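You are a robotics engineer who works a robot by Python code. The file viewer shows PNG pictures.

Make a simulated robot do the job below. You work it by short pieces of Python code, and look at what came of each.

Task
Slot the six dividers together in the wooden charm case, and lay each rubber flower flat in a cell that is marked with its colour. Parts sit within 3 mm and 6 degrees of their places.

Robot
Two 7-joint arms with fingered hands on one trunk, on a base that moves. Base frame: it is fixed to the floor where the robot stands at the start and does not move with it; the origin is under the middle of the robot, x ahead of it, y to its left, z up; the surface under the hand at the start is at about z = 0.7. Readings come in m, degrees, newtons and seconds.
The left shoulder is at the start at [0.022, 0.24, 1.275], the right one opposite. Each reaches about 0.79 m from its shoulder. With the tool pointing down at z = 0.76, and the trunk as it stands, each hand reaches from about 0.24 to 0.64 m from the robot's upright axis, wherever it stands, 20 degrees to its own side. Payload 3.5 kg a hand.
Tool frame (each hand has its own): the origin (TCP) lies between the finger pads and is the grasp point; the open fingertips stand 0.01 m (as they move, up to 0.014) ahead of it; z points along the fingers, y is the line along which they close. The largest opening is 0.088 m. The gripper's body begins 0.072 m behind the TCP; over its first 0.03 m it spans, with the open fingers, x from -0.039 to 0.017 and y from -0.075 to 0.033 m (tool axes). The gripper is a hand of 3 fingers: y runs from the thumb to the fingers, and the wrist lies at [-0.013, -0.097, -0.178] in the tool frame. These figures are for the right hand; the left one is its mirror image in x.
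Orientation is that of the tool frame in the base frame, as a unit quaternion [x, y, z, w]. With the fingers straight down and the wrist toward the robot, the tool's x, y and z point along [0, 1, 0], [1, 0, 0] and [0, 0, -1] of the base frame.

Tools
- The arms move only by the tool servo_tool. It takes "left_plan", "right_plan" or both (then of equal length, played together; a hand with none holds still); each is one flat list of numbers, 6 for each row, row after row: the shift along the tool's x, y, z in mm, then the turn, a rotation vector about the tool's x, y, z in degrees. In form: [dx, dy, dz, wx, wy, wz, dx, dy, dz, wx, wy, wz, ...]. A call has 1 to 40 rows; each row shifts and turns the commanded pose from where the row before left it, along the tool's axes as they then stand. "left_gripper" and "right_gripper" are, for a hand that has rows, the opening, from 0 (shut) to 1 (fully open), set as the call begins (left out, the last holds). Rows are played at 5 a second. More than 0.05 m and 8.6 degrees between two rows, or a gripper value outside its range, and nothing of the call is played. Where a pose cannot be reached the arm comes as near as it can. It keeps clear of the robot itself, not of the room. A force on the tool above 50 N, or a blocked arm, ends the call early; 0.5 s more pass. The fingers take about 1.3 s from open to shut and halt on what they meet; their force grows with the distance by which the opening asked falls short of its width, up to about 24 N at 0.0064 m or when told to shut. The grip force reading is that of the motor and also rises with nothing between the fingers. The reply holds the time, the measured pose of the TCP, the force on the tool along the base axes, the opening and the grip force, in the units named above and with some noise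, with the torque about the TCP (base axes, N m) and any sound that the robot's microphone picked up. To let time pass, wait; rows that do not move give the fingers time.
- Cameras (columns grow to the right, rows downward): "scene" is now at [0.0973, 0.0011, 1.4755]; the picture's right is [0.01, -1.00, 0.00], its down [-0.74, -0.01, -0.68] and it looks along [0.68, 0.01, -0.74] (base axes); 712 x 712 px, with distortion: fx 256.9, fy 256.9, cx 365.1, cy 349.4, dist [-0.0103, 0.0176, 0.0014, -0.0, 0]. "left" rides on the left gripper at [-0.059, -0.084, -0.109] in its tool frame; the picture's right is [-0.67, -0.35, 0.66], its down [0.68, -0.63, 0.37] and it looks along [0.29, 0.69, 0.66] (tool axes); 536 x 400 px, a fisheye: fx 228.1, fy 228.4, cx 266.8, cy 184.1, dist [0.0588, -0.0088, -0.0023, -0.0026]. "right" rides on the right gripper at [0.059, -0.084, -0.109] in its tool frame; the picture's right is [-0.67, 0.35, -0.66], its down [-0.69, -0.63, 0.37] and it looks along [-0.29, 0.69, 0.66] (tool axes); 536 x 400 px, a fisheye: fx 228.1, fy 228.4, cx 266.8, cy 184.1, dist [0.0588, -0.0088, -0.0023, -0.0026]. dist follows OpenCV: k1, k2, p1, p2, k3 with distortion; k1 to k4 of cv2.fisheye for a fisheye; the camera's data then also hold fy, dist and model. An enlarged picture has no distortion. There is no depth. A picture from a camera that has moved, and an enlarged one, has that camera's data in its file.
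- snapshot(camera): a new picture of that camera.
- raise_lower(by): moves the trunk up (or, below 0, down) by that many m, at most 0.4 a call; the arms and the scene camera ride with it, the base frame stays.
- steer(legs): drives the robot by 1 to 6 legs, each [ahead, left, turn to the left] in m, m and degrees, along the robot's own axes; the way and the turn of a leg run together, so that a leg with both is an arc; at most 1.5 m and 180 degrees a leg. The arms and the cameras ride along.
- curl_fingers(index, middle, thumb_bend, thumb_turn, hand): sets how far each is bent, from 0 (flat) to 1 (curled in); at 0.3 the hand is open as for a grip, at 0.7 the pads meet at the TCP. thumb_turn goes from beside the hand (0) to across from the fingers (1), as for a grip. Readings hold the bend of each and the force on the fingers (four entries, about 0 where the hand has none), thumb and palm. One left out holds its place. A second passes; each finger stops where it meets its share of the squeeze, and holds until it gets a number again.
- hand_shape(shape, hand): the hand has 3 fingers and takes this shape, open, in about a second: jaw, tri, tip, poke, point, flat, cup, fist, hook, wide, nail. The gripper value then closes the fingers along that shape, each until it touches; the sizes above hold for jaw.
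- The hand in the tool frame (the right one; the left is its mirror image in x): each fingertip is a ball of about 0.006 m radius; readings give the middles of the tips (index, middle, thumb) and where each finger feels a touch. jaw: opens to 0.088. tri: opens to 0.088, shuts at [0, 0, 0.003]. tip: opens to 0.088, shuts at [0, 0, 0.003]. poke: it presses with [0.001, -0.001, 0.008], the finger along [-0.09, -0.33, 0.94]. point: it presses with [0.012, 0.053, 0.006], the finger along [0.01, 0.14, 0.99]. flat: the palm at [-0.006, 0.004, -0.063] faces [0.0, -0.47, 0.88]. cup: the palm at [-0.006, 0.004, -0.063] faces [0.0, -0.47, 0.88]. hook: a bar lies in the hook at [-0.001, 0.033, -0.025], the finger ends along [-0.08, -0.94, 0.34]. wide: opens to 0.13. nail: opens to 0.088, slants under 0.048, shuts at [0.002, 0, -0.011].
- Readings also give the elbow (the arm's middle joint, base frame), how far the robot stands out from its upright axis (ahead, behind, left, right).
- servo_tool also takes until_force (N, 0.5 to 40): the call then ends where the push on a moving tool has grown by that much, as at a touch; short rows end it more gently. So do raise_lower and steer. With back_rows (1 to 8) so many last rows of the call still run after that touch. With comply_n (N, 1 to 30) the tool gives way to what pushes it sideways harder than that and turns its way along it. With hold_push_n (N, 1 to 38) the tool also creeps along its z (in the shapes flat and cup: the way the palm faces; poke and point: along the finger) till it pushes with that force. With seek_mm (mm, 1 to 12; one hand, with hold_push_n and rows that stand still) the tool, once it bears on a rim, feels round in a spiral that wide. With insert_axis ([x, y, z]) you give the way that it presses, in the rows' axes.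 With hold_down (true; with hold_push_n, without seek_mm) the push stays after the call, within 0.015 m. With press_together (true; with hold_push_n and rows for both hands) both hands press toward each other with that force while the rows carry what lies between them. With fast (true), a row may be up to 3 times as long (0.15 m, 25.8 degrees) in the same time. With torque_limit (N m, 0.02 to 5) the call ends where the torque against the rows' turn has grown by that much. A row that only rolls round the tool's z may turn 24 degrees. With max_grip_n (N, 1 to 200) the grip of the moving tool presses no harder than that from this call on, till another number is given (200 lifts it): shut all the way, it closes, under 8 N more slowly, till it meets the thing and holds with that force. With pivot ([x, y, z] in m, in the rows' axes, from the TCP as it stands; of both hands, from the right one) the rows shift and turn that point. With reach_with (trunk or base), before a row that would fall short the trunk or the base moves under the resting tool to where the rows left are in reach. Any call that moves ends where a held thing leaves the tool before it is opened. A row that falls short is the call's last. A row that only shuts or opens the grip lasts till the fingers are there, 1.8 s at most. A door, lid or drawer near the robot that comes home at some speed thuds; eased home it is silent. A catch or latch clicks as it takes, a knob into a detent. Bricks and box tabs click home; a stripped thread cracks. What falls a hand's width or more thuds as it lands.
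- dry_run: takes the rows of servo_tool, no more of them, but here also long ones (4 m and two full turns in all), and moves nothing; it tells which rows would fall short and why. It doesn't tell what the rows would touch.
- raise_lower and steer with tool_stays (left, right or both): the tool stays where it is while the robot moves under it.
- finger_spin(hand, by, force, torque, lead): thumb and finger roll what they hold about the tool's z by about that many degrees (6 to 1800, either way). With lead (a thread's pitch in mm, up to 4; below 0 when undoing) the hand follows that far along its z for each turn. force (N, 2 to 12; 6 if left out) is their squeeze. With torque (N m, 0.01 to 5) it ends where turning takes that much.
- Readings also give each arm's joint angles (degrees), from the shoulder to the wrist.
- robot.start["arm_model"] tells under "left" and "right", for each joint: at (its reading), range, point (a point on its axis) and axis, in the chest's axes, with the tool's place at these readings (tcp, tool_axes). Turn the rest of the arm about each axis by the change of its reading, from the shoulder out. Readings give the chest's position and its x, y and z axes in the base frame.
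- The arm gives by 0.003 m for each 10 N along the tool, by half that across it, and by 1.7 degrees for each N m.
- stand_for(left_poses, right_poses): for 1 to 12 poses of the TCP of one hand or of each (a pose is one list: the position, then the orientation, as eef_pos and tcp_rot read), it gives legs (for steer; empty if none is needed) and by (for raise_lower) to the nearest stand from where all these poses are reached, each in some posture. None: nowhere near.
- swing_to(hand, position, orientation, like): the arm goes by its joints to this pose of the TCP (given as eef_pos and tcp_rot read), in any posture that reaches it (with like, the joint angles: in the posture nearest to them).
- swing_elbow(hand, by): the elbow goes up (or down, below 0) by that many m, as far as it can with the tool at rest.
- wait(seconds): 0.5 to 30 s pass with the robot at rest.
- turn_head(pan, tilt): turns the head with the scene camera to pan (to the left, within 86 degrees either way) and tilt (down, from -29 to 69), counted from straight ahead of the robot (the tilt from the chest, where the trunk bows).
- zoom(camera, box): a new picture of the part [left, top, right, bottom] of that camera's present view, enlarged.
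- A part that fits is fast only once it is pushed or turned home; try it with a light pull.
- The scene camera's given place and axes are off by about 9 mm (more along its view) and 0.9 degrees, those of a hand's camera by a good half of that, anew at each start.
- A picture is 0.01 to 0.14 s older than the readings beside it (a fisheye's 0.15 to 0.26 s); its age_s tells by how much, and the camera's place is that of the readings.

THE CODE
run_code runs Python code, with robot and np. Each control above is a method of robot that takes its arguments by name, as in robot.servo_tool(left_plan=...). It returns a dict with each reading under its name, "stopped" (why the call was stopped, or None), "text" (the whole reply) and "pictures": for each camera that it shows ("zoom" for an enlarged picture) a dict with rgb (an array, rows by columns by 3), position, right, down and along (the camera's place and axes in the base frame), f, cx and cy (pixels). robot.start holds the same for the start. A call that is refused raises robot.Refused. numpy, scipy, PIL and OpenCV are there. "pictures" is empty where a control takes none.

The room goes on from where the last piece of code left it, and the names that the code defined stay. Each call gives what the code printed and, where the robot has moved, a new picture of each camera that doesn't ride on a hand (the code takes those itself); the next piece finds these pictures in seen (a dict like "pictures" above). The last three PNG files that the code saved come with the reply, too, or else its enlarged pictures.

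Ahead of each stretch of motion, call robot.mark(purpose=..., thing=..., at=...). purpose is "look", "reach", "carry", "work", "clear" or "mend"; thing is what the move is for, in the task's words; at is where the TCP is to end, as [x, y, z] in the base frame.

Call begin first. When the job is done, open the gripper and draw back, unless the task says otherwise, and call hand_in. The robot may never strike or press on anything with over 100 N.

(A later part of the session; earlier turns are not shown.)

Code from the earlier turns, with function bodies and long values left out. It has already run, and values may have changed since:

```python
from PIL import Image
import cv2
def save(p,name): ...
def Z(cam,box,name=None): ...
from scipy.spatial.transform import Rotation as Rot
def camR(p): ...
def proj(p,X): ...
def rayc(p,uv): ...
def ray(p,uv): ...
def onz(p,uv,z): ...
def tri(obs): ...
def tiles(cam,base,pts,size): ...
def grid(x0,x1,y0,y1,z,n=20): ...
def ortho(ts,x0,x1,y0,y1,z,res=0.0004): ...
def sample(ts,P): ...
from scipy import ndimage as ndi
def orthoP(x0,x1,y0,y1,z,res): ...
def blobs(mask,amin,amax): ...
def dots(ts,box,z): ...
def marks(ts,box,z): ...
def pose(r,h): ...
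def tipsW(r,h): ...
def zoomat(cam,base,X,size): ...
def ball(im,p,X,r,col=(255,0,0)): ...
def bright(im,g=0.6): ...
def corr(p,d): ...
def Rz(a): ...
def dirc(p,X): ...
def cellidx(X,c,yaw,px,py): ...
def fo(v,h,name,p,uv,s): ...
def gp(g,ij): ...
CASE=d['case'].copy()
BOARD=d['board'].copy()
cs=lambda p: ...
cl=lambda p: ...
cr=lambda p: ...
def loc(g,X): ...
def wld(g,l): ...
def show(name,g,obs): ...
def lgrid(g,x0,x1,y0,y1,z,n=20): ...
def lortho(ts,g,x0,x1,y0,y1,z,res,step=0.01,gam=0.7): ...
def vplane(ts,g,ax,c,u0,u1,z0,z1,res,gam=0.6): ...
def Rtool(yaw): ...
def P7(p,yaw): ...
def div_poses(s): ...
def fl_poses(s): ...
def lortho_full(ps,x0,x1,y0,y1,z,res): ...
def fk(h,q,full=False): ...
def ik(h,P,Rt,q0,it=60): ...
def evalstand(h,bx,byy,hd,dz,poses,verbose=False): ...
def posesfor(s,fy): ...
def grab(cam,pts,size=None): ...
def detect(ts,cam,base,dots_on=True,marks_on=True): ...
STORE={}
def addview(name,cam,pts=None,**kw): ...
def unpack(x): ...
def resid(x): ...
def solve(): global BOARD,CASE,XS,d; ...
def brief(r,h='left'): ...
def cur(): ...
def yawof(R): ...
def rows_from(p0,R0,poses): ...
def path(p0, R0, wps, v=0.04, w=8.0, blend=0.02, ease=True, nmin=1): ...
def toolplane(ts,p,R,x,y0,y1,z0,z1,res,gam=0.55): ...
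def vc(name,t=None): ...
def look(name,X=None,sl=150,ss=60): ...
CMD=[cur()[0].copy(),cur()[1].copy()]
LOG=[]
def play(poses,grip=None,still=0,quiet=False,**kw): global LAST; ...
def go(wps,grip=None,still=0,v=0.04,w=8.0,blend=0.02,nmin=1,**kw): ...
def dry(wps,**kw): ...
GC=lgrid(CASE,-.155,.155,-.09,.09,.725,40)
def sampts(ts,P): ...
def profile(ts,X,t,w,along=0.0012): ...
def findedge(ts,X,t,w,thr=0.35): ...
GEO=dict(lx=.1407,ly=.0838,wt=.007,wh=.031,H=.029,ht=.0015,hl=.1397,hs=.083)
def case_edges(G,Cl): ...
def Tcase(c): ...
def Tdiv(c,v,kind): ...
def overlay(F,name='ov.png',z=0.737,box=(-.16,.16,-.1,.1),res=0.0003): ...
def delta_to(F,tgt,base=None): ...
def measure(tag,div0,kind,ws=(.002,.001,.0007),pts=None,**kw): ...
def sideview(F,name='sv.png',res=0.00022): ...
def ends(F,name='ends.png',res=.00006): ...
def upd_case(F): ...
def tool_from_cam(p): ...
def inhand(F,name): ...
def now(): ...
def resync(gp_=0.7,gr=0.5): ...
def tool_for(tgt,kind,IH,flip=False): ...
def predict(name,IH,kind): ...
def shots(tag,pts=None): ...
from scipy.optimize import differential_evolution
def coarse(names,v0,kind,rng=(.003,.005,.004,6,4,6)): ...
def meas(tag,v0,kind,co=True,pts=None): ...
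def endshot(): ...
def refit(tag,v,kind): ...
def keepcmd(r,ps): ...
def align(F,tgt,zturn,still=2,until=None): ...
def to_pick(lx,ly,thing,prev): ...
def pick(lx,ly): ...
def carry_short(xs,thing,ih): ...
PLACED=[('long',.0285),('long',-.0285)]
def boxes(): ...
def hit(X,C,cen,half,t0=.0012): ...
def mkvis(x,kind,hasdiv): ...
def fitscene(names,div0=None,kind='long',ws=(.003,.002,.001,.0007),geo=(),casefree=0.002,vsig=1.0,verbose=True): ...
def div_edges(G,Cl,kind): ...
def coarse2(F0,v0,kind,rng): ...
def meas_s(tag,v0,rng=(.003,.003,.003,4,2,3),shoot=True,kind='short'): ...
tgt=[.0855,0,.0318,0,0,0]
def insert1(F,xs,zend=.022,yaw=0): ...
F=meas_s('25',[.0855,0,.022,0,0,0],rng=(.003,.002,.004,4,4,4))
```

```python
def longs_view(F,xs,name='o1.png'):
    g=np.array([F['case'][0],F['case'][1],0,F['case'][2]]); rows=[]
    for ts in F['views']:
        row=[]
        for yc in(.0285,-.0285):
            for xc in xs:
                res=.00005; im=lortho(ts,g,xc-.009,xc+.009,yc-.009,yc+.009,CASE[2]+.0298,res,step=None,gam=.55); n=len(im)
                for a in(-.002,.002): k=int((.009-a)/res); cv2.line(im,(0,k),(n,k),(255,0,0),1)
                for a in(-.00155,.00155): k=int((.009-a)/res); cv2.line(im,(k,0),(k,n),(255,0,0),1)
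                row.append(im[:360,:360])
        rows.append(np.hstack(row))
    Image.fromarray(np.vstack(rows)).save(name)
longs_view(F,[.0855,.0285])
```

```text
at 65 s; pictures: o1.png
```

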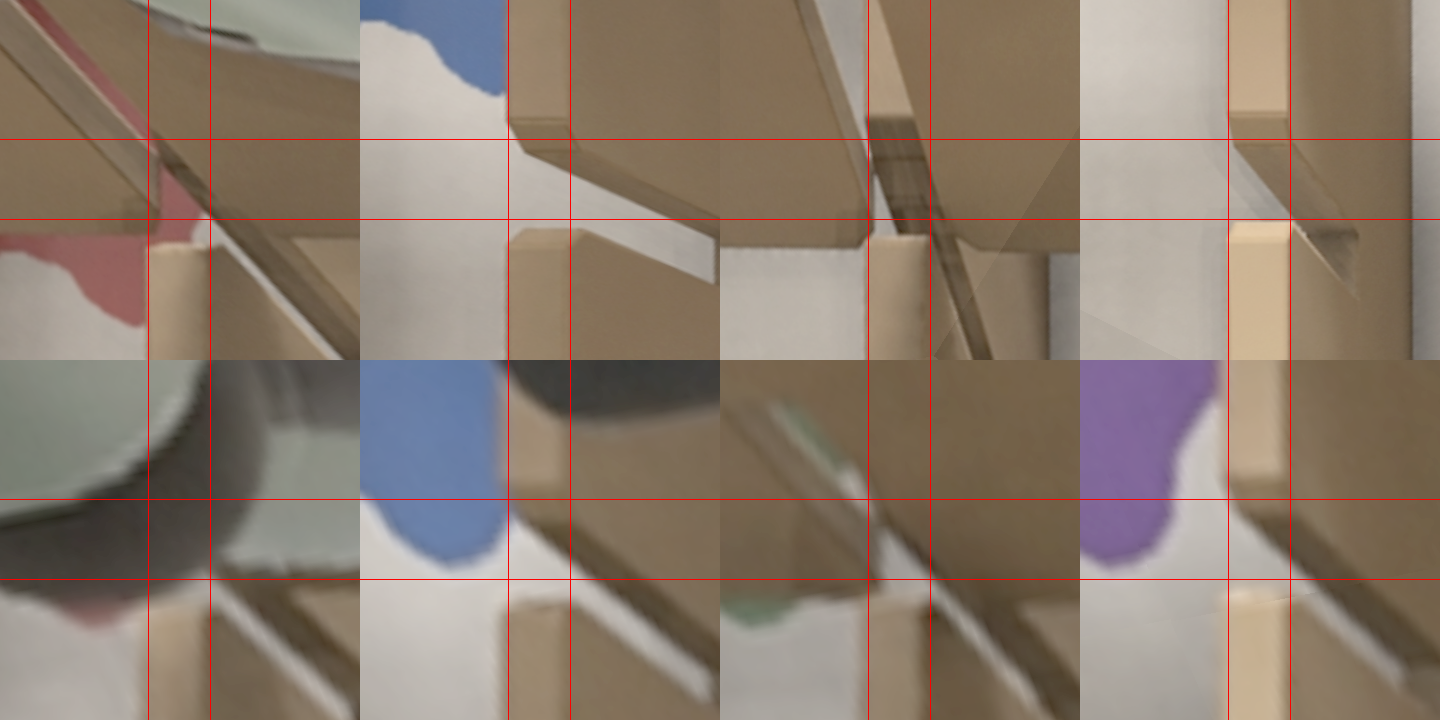

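```python
def ends2(F,xs,name='ends.png',res=.00003,views=(0,)):
    p,R=Tdiv(F['case'],F['div'],F['kind']); hl=F['G']['hs']; pc,Rc=Tcase(F['case']); row=[]
    for vi in views:
      ts=F['views'][vi]
      for s in(1,-1):
        X=pc+Rc@[xs,s*.082,.027]; C=ts[0]['position']; dv=X-C; L=np.linalg.norm(dv); dv/=L
        a=np.cross(dv,[0,0,1]); a/=np.linalg.norm(a); b=np.cross(dv,a); u=np.arange(-.01,.01,res)
        im=bright(sample(ts,X+u[None,:,None]*a+u[:,None,None]*b),.5)
        def px(Q): q=Q-C; q=q*L/(q@dv); return (int((q@a+.01)/res),int((q@b+.01)/res))
        for t in(1,-1):
            cs_=[pc+Rc@[xs+t*dx,s*yy,.0278] for dx,yy in((.002,.084),(.002,.080),(.0044,.080),(.0044,.084))]
            cv2.polylines(im,[np.array([px(c) for c in cs_])],True,(0,255,255),1)
            for c in cs_[1:3]: cv2.line(im,px(c),px(c-[0,0,.01]),(0,255,255),1)
        cs_=[p+R@[s*xx,yy,0] for xx,yy in((hl,.00155),(hl,-.00155),(hl-.008,-.00155),(hl-.008,.00155))]
        cv2.polylines(im,[np.array([px(c) for c in cs_])],True,(0,255,0),1)
        row.append(im)
    Image.fromarray(np.hstack(row)).save(name)
ends2(F,.0855)
```

```text
at 65 s; pictures: ends.png
```

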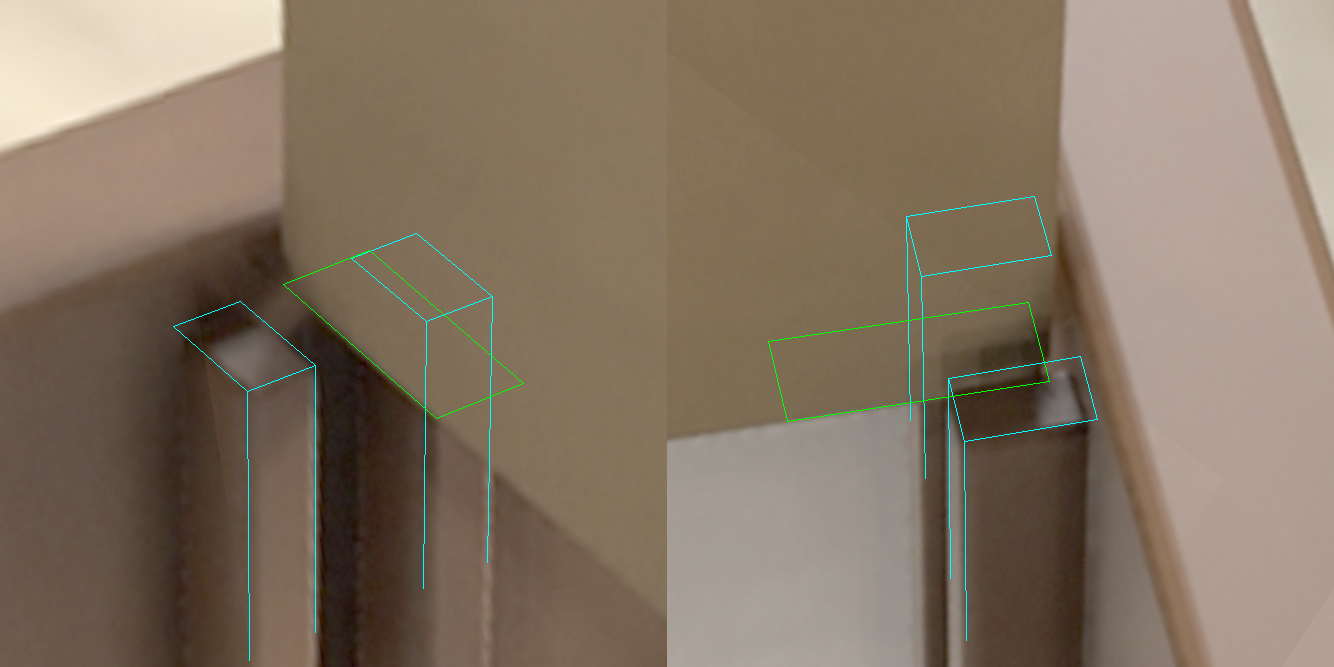

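```python
upd_case(F)
p,R=delta_to(F,[.0852,0.0001,.0285,0,-0.3,0.05])
ps=[(p,R)]+[(p+[0,0,-z],R) for z in(.002,.004,.0065)]
r=play(ps,still=2,until_force=3); keepcmd(r,ps); print(r['left_fingertips'])
F=meas_s('26',[.0855,0,.024,0,0,0],rng=(.002,.002,.005,3,4,2)); ends2(F,.0855)
```

```text
t 66.5 stopped None pos [0.6458 0.2733 0.7505] yaw -8.48 tilt [-0.29 -6.16] F [-0.7, -1.2, -0.1] T [0.03, -0.02, -0.01] w 0.0009 g 24.3 ff [13.5, 9.4, 0.0, 0.0, 22.8, 0.1]
   err mm [-0.9  0.   1.6] rot [ 0.4   0.12 -0.14]
[[-0.0038, 0.005, 0.0026], [0.0068, 0.0065, 0.0012], [0.0, -0.0038, 0.0013]]
coarse [ 0.0851  0.0008  0.0222  0.33   -3.6903  0.6763] [-1.503, -1.503, -1.503, -1.503]
case shift mm [-0.02 -0.08] yaw 0.026 marks [2, 0] viewd [array([-0.1, -0.1,  0. ]), array([-0.1,  0.1, -0. ])] {}
div (case frame) mm [84.86  0.83 22.73] roll,pitch,yaw [ 0.16 -3.88  0.66] sd [0.1  0.08 0.12] [0.09 0.09 0.07]
  bottom corner [83.91 83.64 28.35]
  bottom corner [ 85.81 -81.97  17.11]
case [ 0.5639  0.2862 -9.4429] in hand [ 0.0003 -0.0013  0.0222] [ 6.2674 -3.1931 -0.5304] edge res [('l', 12, 49, 0.0), ('l', 13, 43, -0.07), ('l', 14, 42, 0.09), ('l', 15, 7, -0.04), ('l', 16, 5, 0.03), ('l', 17, 3, -0.25), ('l', 18, 5, 0.09), ('l', 19, 3, -0.01), ('l', 20, 3, 0.04), ('s', 12, 41, 0.0), ('s', 13, 35, 0.01), ('s', 14, 30, -0.02), ('s', 15, 2, -0.03), ('s', 16, 4, 0.04), ('s', 17, 4, -0.17), ('s', 18, 1, -0.13), ('s', 19, 3, 0.1), ('s', 20, 1, -0.15)]
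at 67 s; pictures: scene, sv.png, ends.png
```

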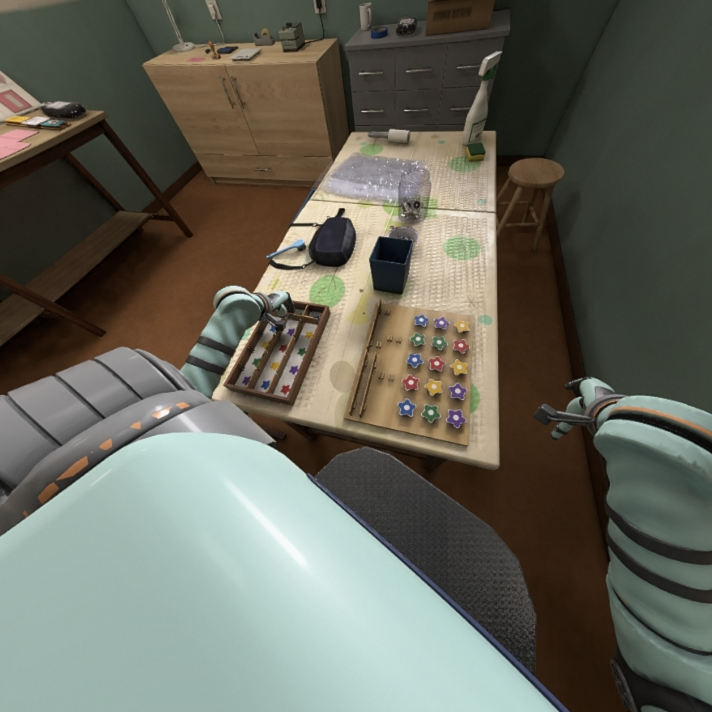

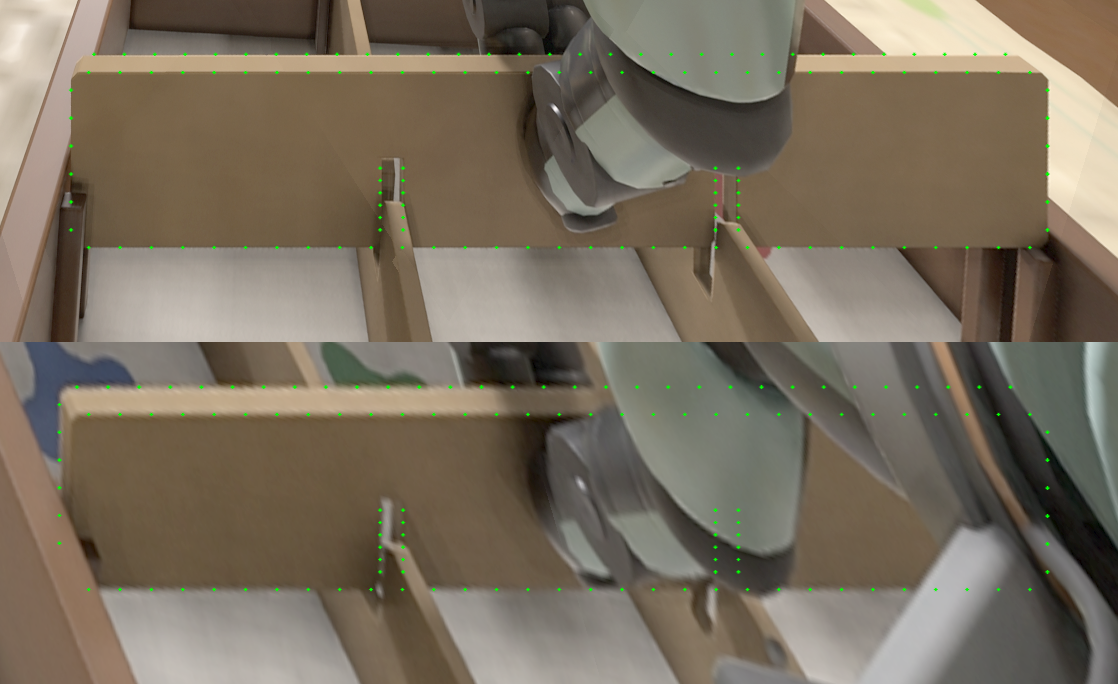

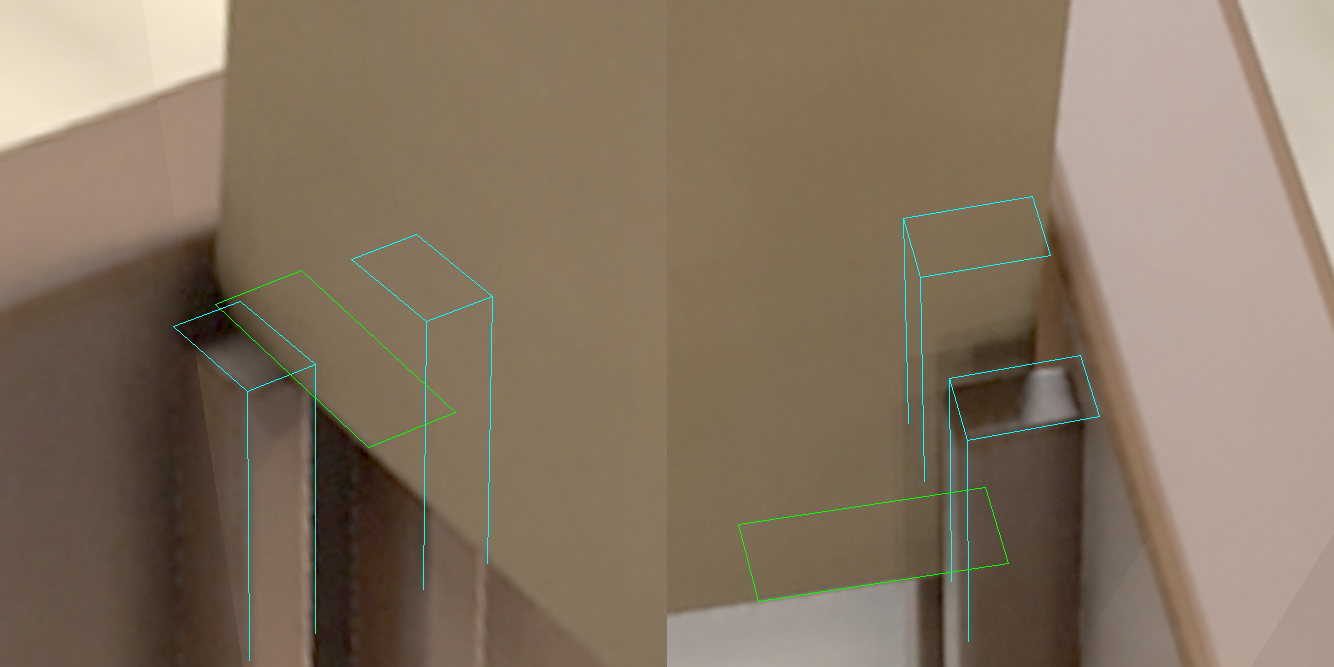

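```python
upd_case(F)
w1=delta_to(F,[.0856,0.0007,.0235,0,-3.88,-0.05]); w2=delta_to(F,[.0856,0.0004,.0225,0,-2.8,-0.05]); w3=delta_to(F,[.0855,0.0002,.0215,0,-1.2,0])
ps=[w1,w1,w2,w3]
r=play(ps,still=2,until_force=3); keepcmd(r,ps); print(r['left_fingertips'])
F=meas_s('27',[.0855,0,.022,0,-2,0],rng=(.002,.002,.003,3,4,2)); ends2(F,.0855)
```

```text
t 67.9 stopped None pos [0.6485 0.2738 0.7491] yaw -8.66 tilt [-3.04 -5.79] F [-0.1, -0.8, 0.4] T [0.01, 0.01, -0.03] w 0.0009 g 23.7 ff [13.5, 9.1, 0.0, 0.1, 22.6, 0.0]
   err mm [1.1 0.3 1.4] rot [0.36 0.19 0.04]
[[-0.0038, 0.005, 0.0026], [0.0068, 0.0065, 0.0012], [0.0, -0.0038, 0.0013]]
coarse [ 0.0858 -0.0001  0.0208  0.034   1.6518  0.3505] [-1.557, -1.557, -1.557, -1.557]
case shift mm [-0.08  0.12] yaw 0.019 marks [3, 0] viewd [array([ 0.1, -0.1,  0.1]), array([-0.1,  0.1,  0. ])] {}
div (case frame) mm [85.53 -0.3  21.04] roll,pitch,yaw [0.35 1.71 0.26] sd [0.1  0.08 0.12] [0.09 0.08 0.07]
  bottom corner [85.15 82.67 18.55]
  bottom corner [ 85.92 -83.26  23.52]
case [ 0.5641  0.286  -9.4218] in hand [-0.0006 -0.0014  0.0224] [ 6.5845 -0.3222 -0.2865] edge res [('l', 12, 46, 0.0), ('l', 13, 43, -0.07), ('l', 14, 44, 0.07), ('l', 15, 5, -0.02), ('l', 16, 6, 0.04), ('l', 17, 6, -0.2), ('l', 18, 5, 0.0), ('l', 19, 3, 0.01), ('l', 20, 3, 0.31), ('s', 12, 40, 0.02), ('s', 13, 33, 0.0), ('s', 14, 32, -0.01), ('s', 15, 2, -0.01), ('s', 16, 6, 0.07), ('s', 17, 5, -0.13), ('s', 18, 1, -0.31), ('s', 19, 3, 0.23), ('s', 20, 1, 0.18)]
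at 68 s; pictures: scene, sv.png, ends.png
```

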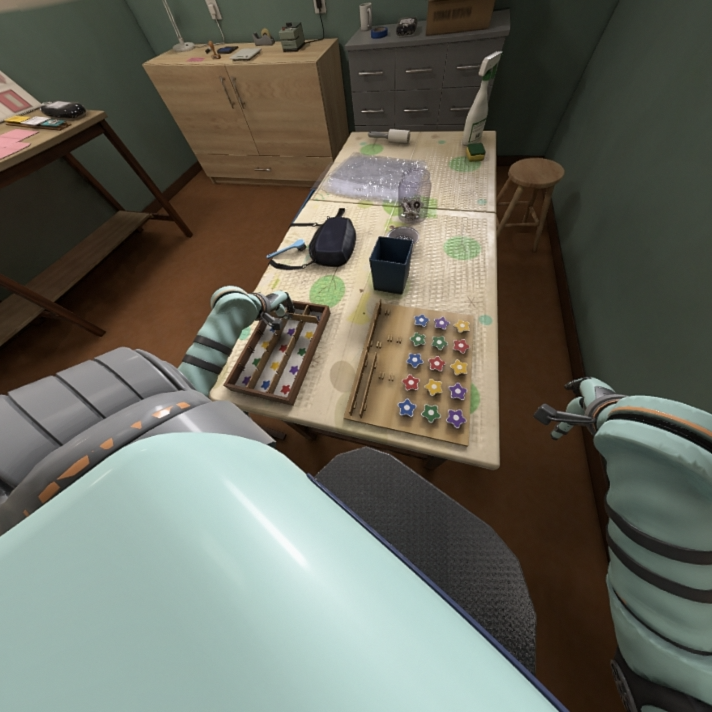

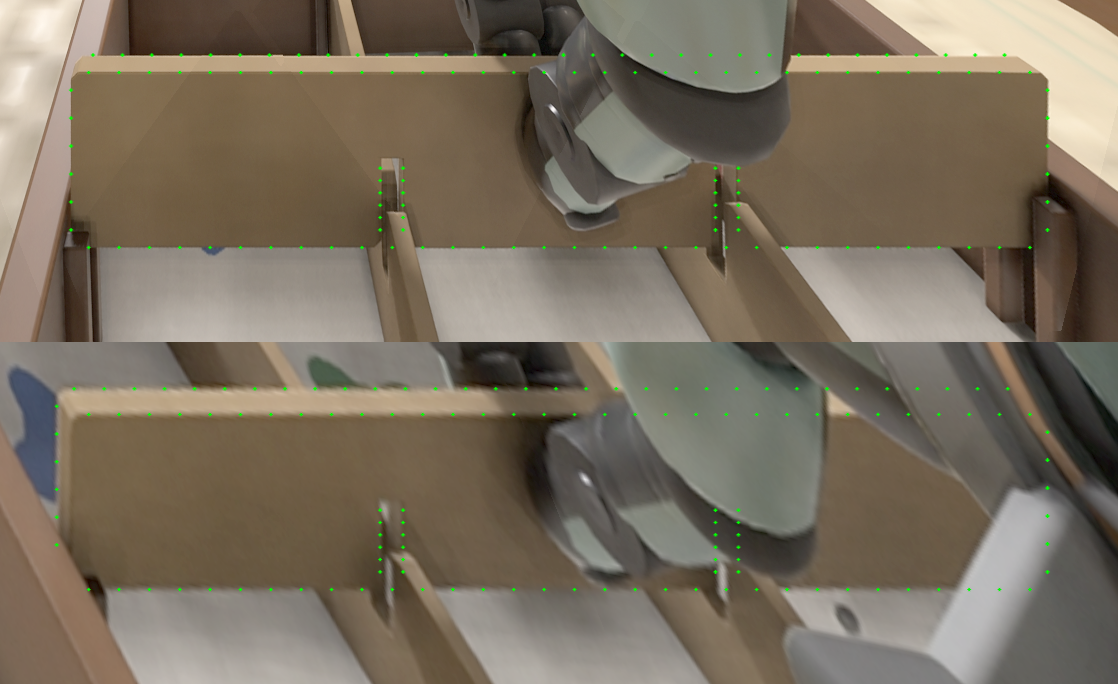

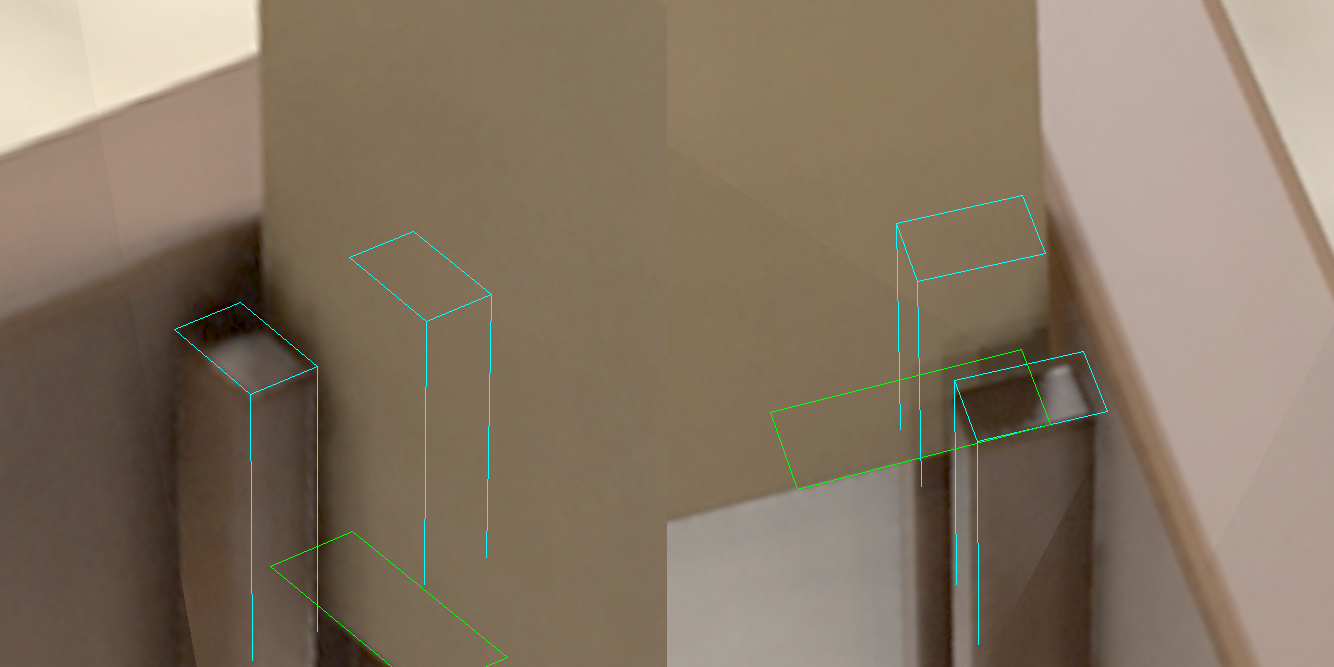

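```python
def insert2(F,xs):
    upd_case(F); z0=F['div'][2]-.001
    p,R=delta_to(F,[xs,0,z0,0,0,0.5*F['div'][5]]); zs=list(np.arange(z0-.003,.003,-.004))+[.0015,-.0005,-.0015]
    ps=[(p,R)]+[(p+[0,0,z-z0],R) for z in zs]
    r=play(ps,still=1,until_force=5); keepcmd(r,ps); print(r['left_fingertips'])
    return F['div'][2]+cur()[0][2]-LOG[-2][2]['left_eef_pos'][2]
z=insert2(F,.0855); print(z)
F=meas_s('28',[.0855,0,z,0,0,0],rng=(.001,.001,.003,2,3,1))
```

```text
t 70.2 stopped None pos [0.6466 0.2731 0.7275] yaw -8.91 tilt [-1.49 -6.55] F [-0.5, -0.1, 4.5] T [-0.02, 0.01, 0.0] w 0.0008 g 23.7 ff [14.4, 9.1, 0.1, 0.0, 23.6, 0.0]
   err mm [-0.6 -0.1  2.3] rot [0.29 0.03 0.12]
[[-0.0058, 0.005, 0.0028], [0.0084, 0.006, 0.0024], [-0.0018, -0.004, 0.0028]]
-0.0005645489794403602
coarse [ 0.0858 -0.0003 -0.0011  0.034   1.2049 -0.9999] [-1.406, -1.406, -1.406, -1.406]
case shift mm [-0.02 -0.06] yaw 0.005 marks [2, 0] viewd [array([ 0. , -0.1,  0. ]), array([-0.1, -0. , -0.2])] {}
div (case frame) mm [85.37 -0.27 -0.43] roll,pitch,yaw [-0.05  0.56 -0.29] sd [0.15 0.13 0.21] [0.11 0.17 0.13]
  bottom corner [85.79 82.72 -1.24]
  bottom corner [ 84.94 -83.27   0.37]
case [ 0.5642  0.2861 -9.5018] in hand [-0.0007 -0.0009  0.0226] [ 6.6436 -0.0673 -0.893 ] edge res [('l', 12, 36, -0.01), ('l', 13, 41, -0.05), ('l', 14, 40, 0.06), ('l', 17, 6, -0.0), ('l', 18, 5, 0.01), ('s', 12, 29, 0.01), ('s', 13, 32, 0.01), ('s', 14, 34, -0.02), ('s', 17, 3, -0.19), ('s', 18, 1, 0.26)]
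at 70 s; pictures: scene, sv.png
```

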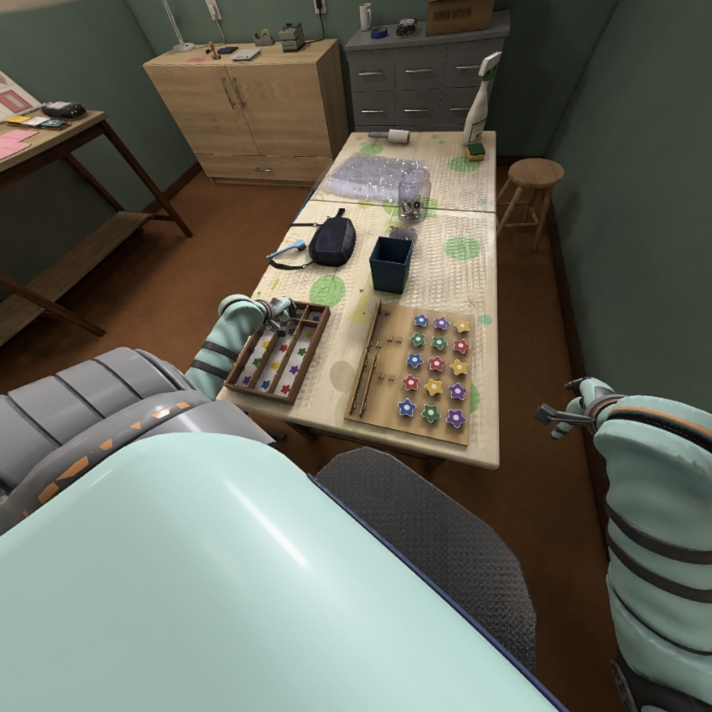

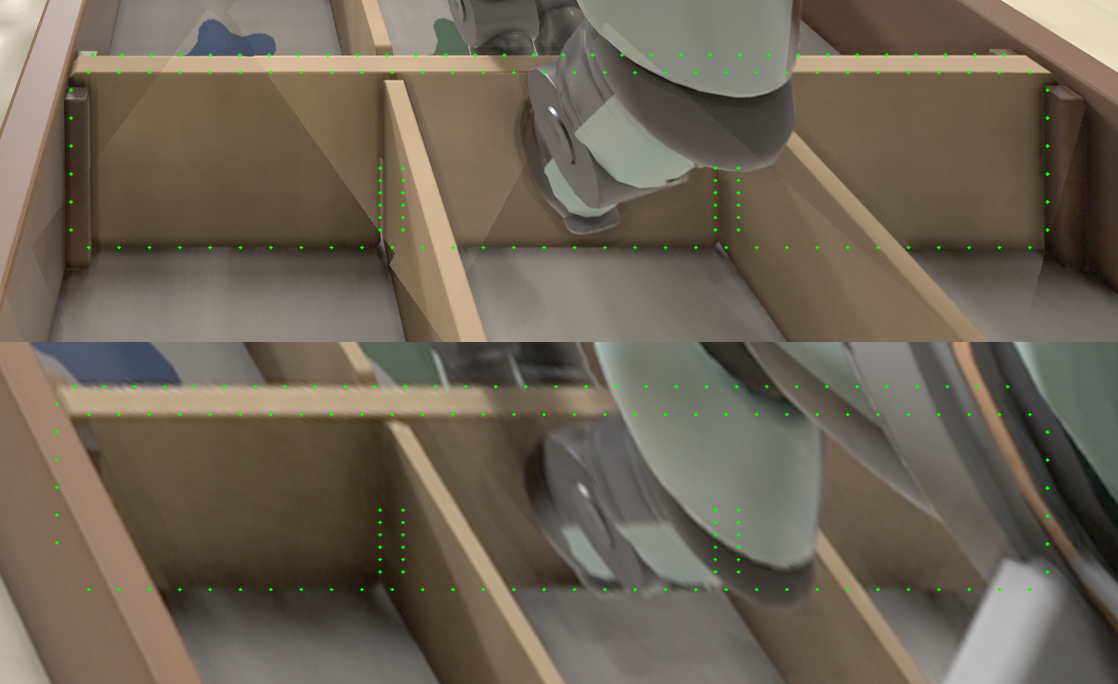

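```python
upd_case(F)
def to_pick(lx,ly,thing,prev):
    by=BOARD[3]; p=CMD[0]+[0,0,.0015]
    robot.mark(purpose='clear',thing=prev,at=list(map(float,p+[0,0,.012])))
    play([(p,CMD[1]),(p+[0,0,.002],CMD[1]),(p+[0,0,.012],CMD[1])],grip=0.115,quiet=True)
    robot.mark(purpose='reach',thing=thing,at=list(map(float,wld(BOARD,[lx,ly,.7325]))))
    ps=path(*CMD,[(p+[0,0,.036],CMD[1]),(wld(BOARD,[lx,ly,.772]),Rtool(by-90)),(wld(BOARD,[lx,ly,.751]),Rtool(by-90))],v=.04,blend=.015)
    r=play(ps,still=1); print(loc(BOARD,cur()[0]),r['left_fingertips']); return r
r=to_pick(-.088,.1546,'second short divider','first short divider')
ok=pick(-.088,.1546); look('g')
```

```text
t 74.5 stopped None pos [0.4602 0.0349 0.7501] yaw -98.60 tilt [0.35 0.09] F [0.1, -0.6, -0.3] T [-0.02, -0.01, 0.0] w 0.0105 g 0.0 ff [0.1, 0.1, 0.0, 0.0, 0.0, 0.1]
   err mm [-2.3  0.5 -0.9] rot [ 0.35  0.09 -0.12]
[-0.0903  0.1548  0.7501] [[-0.0051, 0.0107, 0.0028], [0.0088, 0.0111, 0.003], [0.0001, -0.0108, 0.0018]]
t 75.8 stopped None pos [0.4629 0.0345 0.7332] yaw -98.60 tilt [0.35 0.09] F [-0.5, 0.2, 0.0] T [0.01, -0.01, 0.01] w 0.0105 g 0.0 ff [0.2, 0.1, 0.0, 0.1, 0.0, 0.0]
   err mm [0.4 0.1 0.7] rot [ 0.35  0.09 -0.12]
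[-0.0869  0.1547  0.7331]
t 77.2 stopped None pos [0.463  0.0341 0.7334] yaw -98.60 tilt [0.24 0.1 ] F [0.1, -0.9, 0.9] T [-0.02, -0.02, -0.02] w 0.0003 g 24.3 ff [14.0, 9.6, 0.0, 0.0, 22.2, 0.0]
   err mm [ 0.5 -0.3  0.9] rot [ 0.24  0.1  -0.12]
[[-0.0043, 0.0034, 0.0022], [0.0071, 0.0041, 0.0038], [-0.0003, -0.0051, 0.0025]] [[-0.0039, 0.001, 0.0023], [0.0071, 0.0005, 0.0031], [-0.0009, -0.0017, 0.0024]]
at 77 s; pictures: scene, g.png
```

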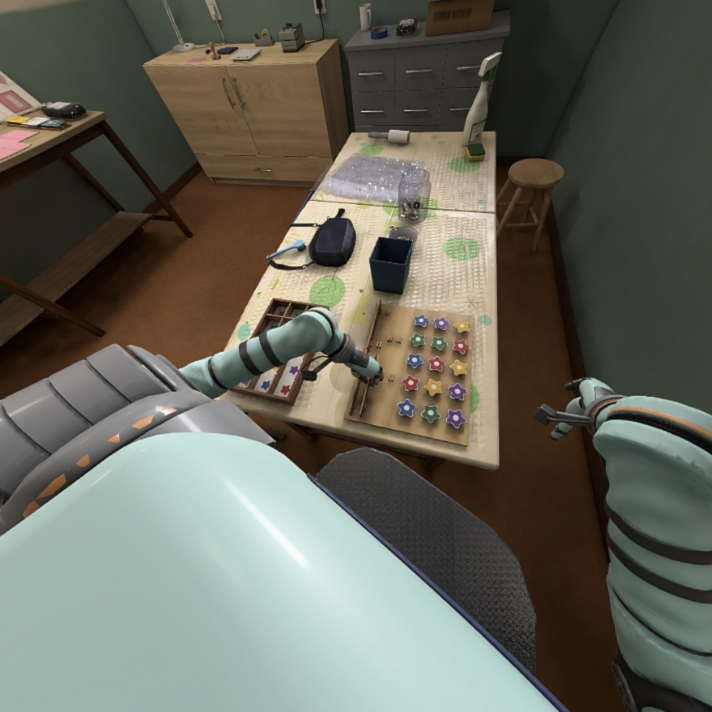

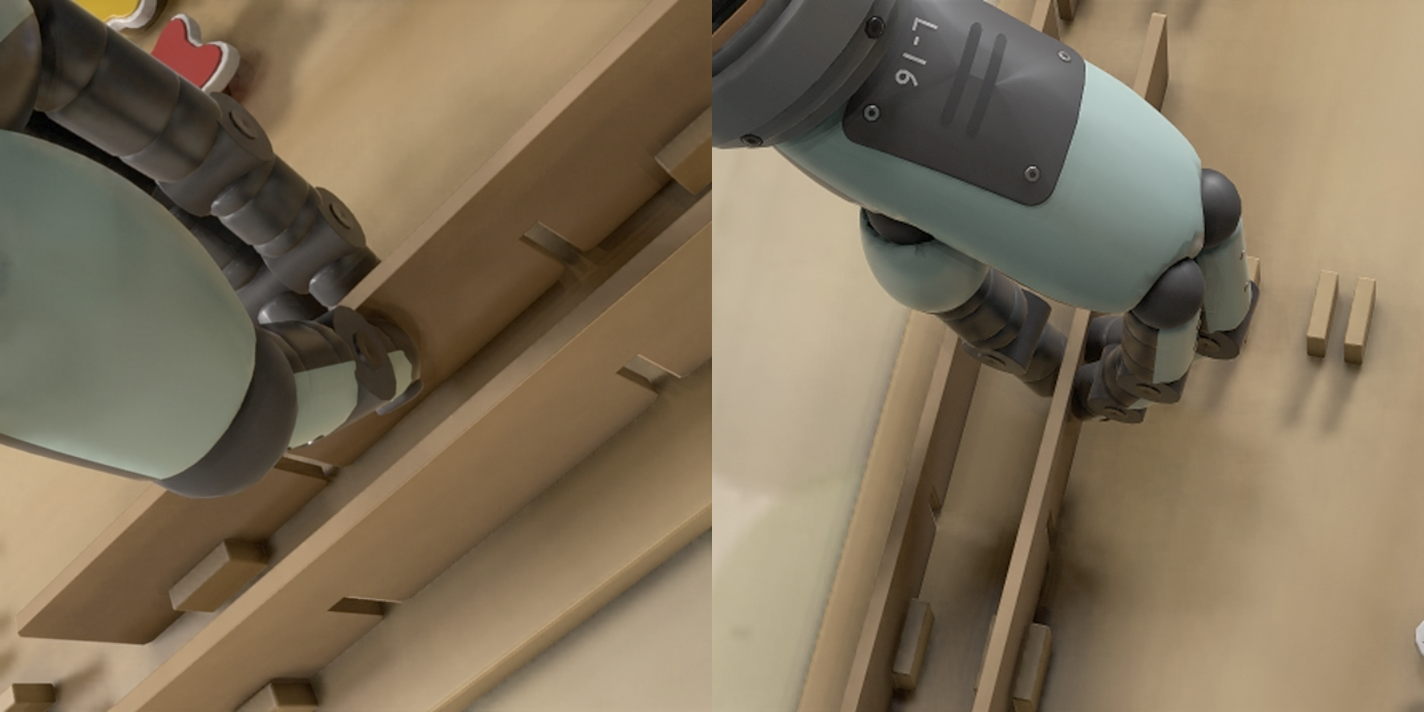

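```python
PLACED.append(('short',.0855))
IHS=(np.array([-.0015,-.001,.025]),Rtool(-90).T@Rot.from_rotvec([5.5,0.8,0.5],degrees=True).as_matrix())
tgt=carry_short(.0285,'second short divider',IHS)
F=meas_s('30',tgt,rng=(.005,.005,.005,6,5,6))
```

```text
t 81.3 stopped None pos [0.5918 0.283  0.773 ] yaw -9.88 tilt [ 0.1  -5.46] F [-0.6, -0.2, -0.2] T [-0.01, 0.01, 0.01] w 0.0001 g 24.4 ff [13.6, 9.2, 0.1, 0.0, 22.7, 0.0]
   err mm [0.7 0.2 0.3] rot [0.23 0.09 0.18]
[[-0.005, 0.004, 0.0031], [0.0071, 0.0031, 0.0022], [-0.0003, -0.0051, 0.0025]] [[-0.0056, 0.0027, 0.0025], [0.0056, 0.0008, 0.0026], [-0.0007, -0.0028, 0.0023]] [-24.2, 29.3, 30.2, 123.3, 54.0, -70.1, 28.8] [0.2039, 0.3862, 0.9066]
coarse [ 0.029  -0.0008  0.0412  1.3026  2.2248  5.9987] [-1.461, -1.461, -1.461, -1.461]
case shift mm [-0.05  0.1 ] yaw 0.026 marks [3, 0] viewd [array([ 0.2, -0.1,  0. ]), array([-0.2, -0. , -0. ])] {}
div (case frame) mm [28.3  -1.04 42.26] roll,pitch,yaw [0.71 0.84 7.27] sd [0.09 0.07 0.14] [0.09 0.09 0.07]
  bottom corner [17.78 81.28 41.12]
  bottom corner [ 38.81 -83.36  43.41]
case [ 0.5644  0.2861 -9.4959] in hand [-0.0039 -0.0016  0.0249] [6.1312 1.4767 7.6365] edge res [('l', 12, 51, -0.04), ('l', 13, 44, -0.06), ('l', 14, 43, 0.09), ('l', 16, 7, -0.01), ('l', 19, 6, -0.01), ('s', 12, 47, 0.03), ('s', 13, 36, 0.0), ('s', 14, 34, -0.03), ('s', 15, 3, 0.01), ('s', 16, 7, 0.08), ('s', 17, 3, -0.06), ('s', 18, 2, -0.05), ('s', 19, 6, 0.02), ('s', 20, 3, 0.11)]
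at 81 s; pictures: scene, sv.png
```

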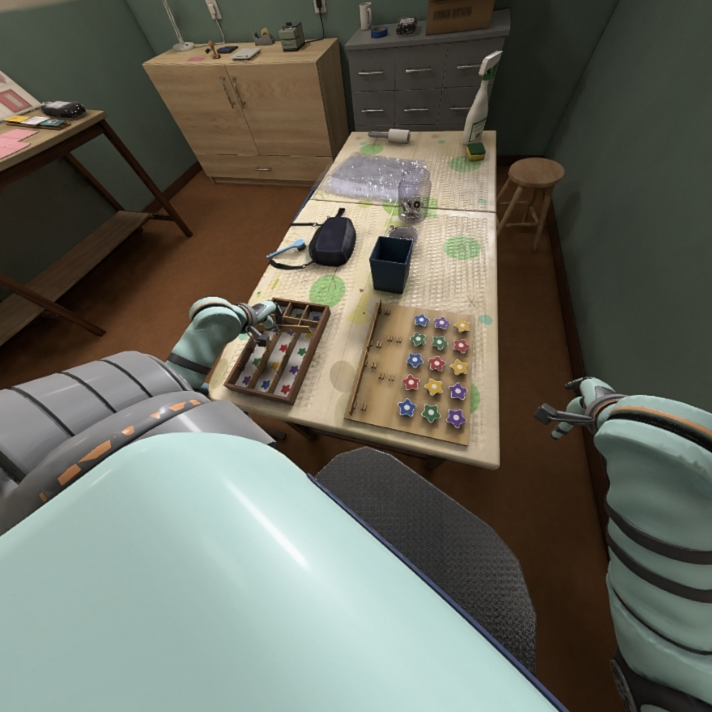

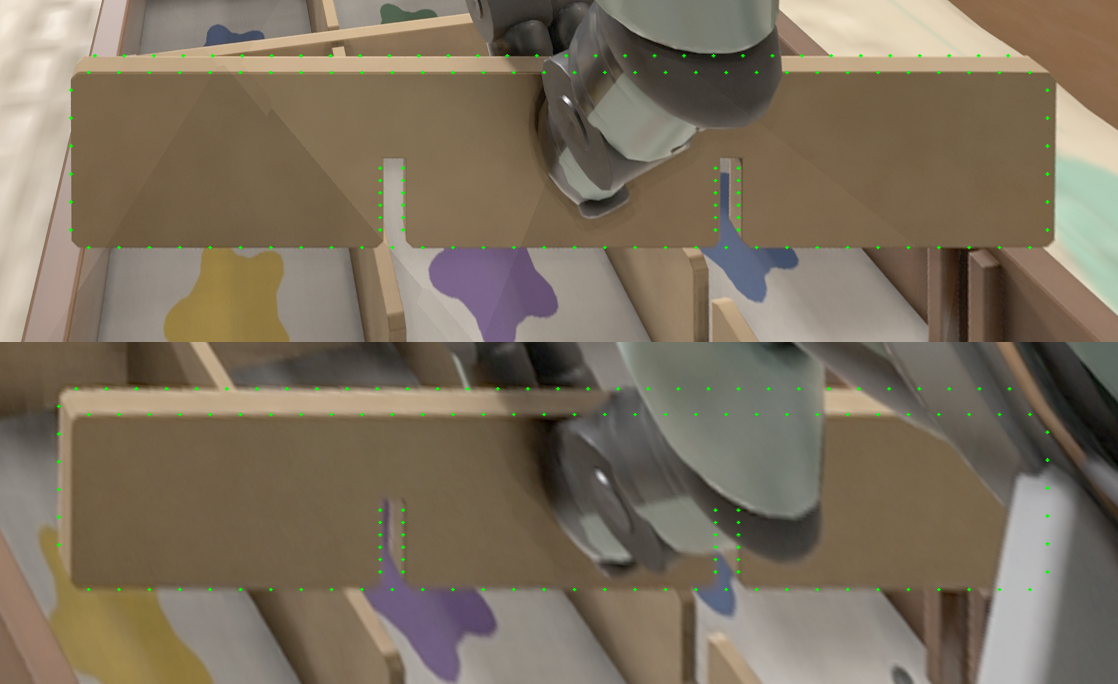

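```python
F=meas_s('30',F['div'],rng=(.003,.003,.003,2,2,2),shoot=False)
```

```text
coarse [ 0.0283 -0.0006  0.0422  0.4128  0.5072  7.7079] [-1.62, -1.62, -1.62, -1.62]
case shift mm [-0.12  0.17] yaw 0.056 marks [3, 0] viewd [array([ 0.1, -0.2,  0. ]), array([-0.2,  0.1,  0.1])] {}
div (case frame) mm [27.91 -1.09 42.86] roll,pitch,yaw [0.58 0.45 7.55] sd [0.08 0.07 0.11] [0.08 0.07 0.06]
  bottom corner [17.   81.19 42.27]
  bottom corner [ 38.82 -83.37  43.46]
case [ 0.5643  0.2861 -9.4658] in hand [-0.0038 -0.002   0.0243] [6.0074 1.0739 7.9258] edge res [('l', 12, 51, -0.03), ('l', 13, 45, -0.07), ('l', 14, 45, 0.08), ('l', 15, 7, -0.03), ('l', 16, 7, -0.02), ('l', 18, 6, -0.22), ('l', 19, 6, 0.08), ('l', 20, 6, 0.09), ('s', 12, 48, 0.02), ('s', 13, 36, 0.02), ('s', 14, 37, -0.01), ('s', 15, 5, -0.17), ('s', 16, 7, 0.03), ('s', 17, 4, -0.01), ('s', 18, 2, 0.17), ('s', 19, 6, 0.13), ('s', 20, 1, -0.24)]
at 81 s; pictures: sv.png
```

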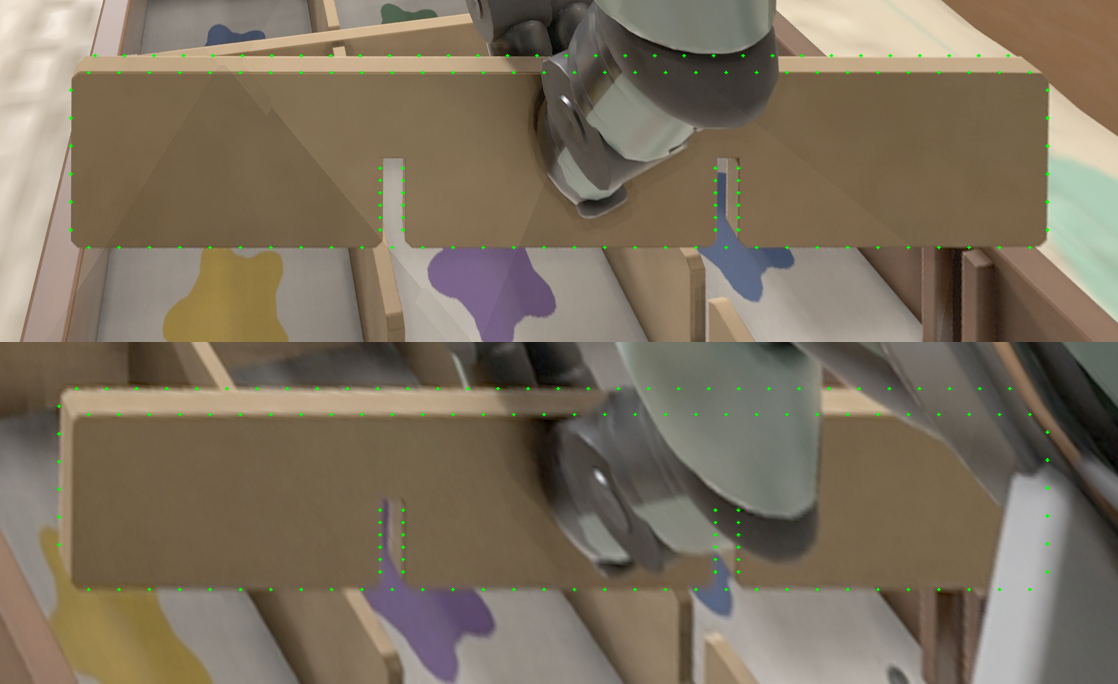

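```python
GEO['nw']=.00185
tgt=[.0285,0,.0350,0,0,0]
r=align(F,tgt,.042); F=meas_s('31',tgt,rng=(.003,.003,.003,3,3,4))
```

```text
t 83.2 stopped None pos [0.5927 0.2861 0.7652] yaw -17.49 tilt [-0.59 -5.98] F [0.0, -0.7, -0.1] T [-0.01, -0.02, 0.03] w 0.0001 g 24.1 ff [13.8, 8.9, 0.0, 0.0, 22.8, 0.0]
   err mm [0.8 2.4 0.4] rot [-0.04  0.18  0.14]
[[-0.005, 0.004, 0.0031], [0.0082, 0.003, 0.0027], [-0.0003, -0.0051, 0.0025]]
coarse [ 0.0287  0.0005  0.0358 -0.3752 -0.2619  0.4852] [-1.519, -1.519, -1.519, -1.519]
case shift mm [-0.06  0.13] yaw 0.043 marks [4, 0] viewd [array([ 0.1, -0.2,  0. ]), array([-0.2,  0.1,  0.1])] {}
div (case frame) mm [28.5   0.35 36.22] roll,pitch,yaw [-0.13 -0.21  0.33] sd [0.08 0.07 0.1 ] [0.08 0.07 0.05]
  bottom corner [28.02 83.35 36.53]
  bottom corner [ 28.98 -82.64  35.92]
case [ 0.5638  0.2868 -9.4151] in hand [-0.0031 -0.0022  0.0242] [5.8973 0.551  8.3038] edge res [('l', 12, 50, 0.0), ('l', 13, 47, -0.08), ('l', 14, 43, 0.08), ('l', 15, 7, -0.1), ('l', 16, 7, 0.03), ('l', 17, 6, -0.1), ('l', 18, 6, 0.06), ('l', 20, 6, 0.18), ('s', 12, 43, -0.01), ('s', 13, 35, -0.01), ('s', 14, 38, 0.0), ('s', 15, 3, -0.09), ('s', 16, 5, 0.02), ('s', 17, 6, -0.24), ('s', 18, 2, 0.09), ('s', 19, 6, 0.04)]
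at 83 s; pictures: scene, sv.png
```

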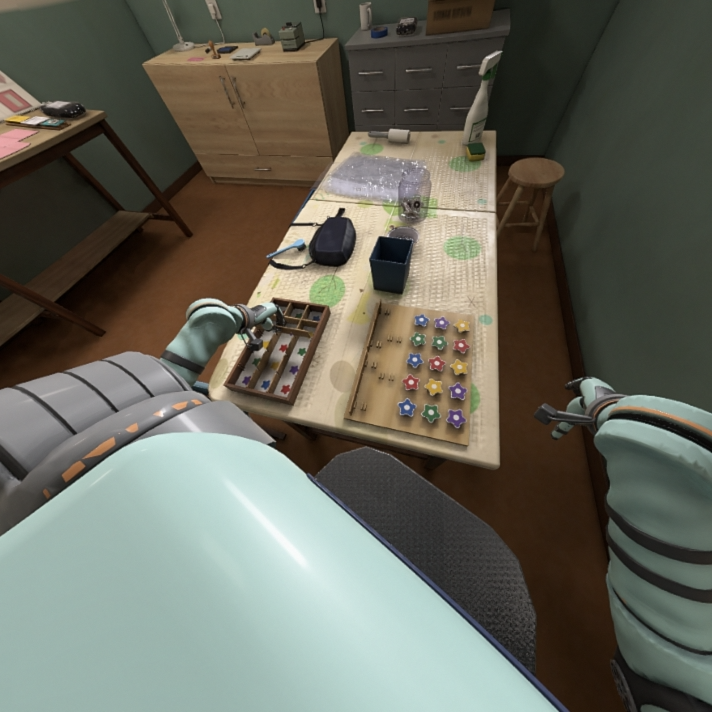

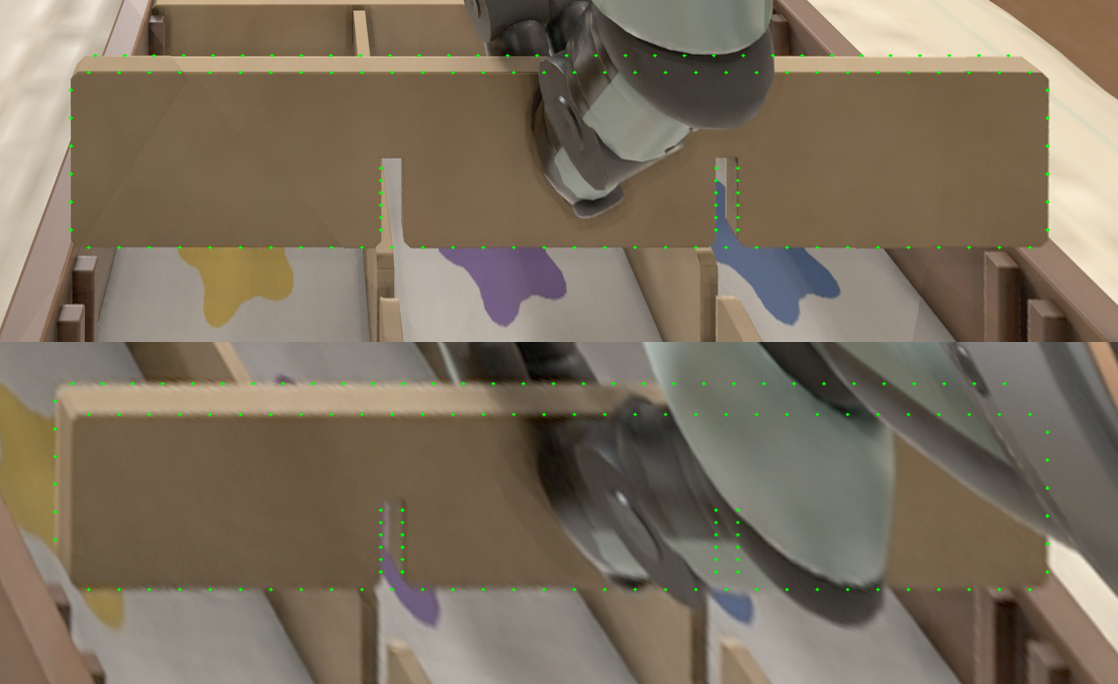

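```python
r=insert1(F,.0285,zend=.0215,yaw=-0.08); F=meas_s('32',[.0285,0,.0235,0,0,0],rng=(.003,.002,.005,4,5,3)); ends2(F,.0285)
```

```text
t 85.0 stopped None pos [0.5925 0.2841 0.751 ] yaw -17.91 tilt [-0.71 -6.04] F [0.2, -1.1, -1.3] T [-0.01, 0.0, -0.01] w 0.0001 g 24.0 ff [13.7, 8.9, 0.0, 0.1, 22.8, 0.0]
   err mm [0.6 0.7 0.9] rot [ 0.08 -0.06  0.13]
[[-0.005, 0.004, 0.0031], [0.0082, 0.003, 0.0027], [-0.0003, -0.0051, 0.0025]]
coarse [ 0.0289 -0.0003  0.0209 -0.1339 -0.1634 -0.1807] [-1.497, -1.497, -1.497, -1.497]
case shift mm [0.   0.04] yaw 0.016 marks [2, 0] viewd [array([ 0.2, -0.1,  0. ]), array([-0.3, -0.1, -0.1])] {}
div (case frame) mm [28.41 -0.47 21.51] roll,pitch,yaw [ 0.04 -0.25 -0.23] sd [0.08 0.07 0.1 ] [0.08 0.08 0.06]
  bottom corner [28.74 82.53 21.86]
  bottom corner [ 28.08 -83.47  21.15]
case [ 0.5638  0.2862 -9.4983] in hand [-0.0031 -0.0023  0.024 ] [5.9314 0.4242 8.1815] edge res [('l', 12, 47, -0.0), ('l', 13, 45, -0.06), ('l', 14, 44, 0.1), ('l', 15, 5, -0.05), ('l', 16, 6, 0.0), ('l', 17, 6, -0.33), ('l', 18, 6, 0.08), ('l', 20, 3, 0.22), ('s', 12, 39, 0.01), ('s', 13, 37, 0.01), ('s', 14, 36, -0.03), ('s', 15, 1, -0.15), ('s', 16, 5, 0.08), ('s', 17, 6, 0.03), ('s', 18, 2, 0.11), ('s', 19, 3, 0.01), ('s', 20, 1, 0.3)]
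at 85 s; pictures: scene, sv.png, ends.png
```

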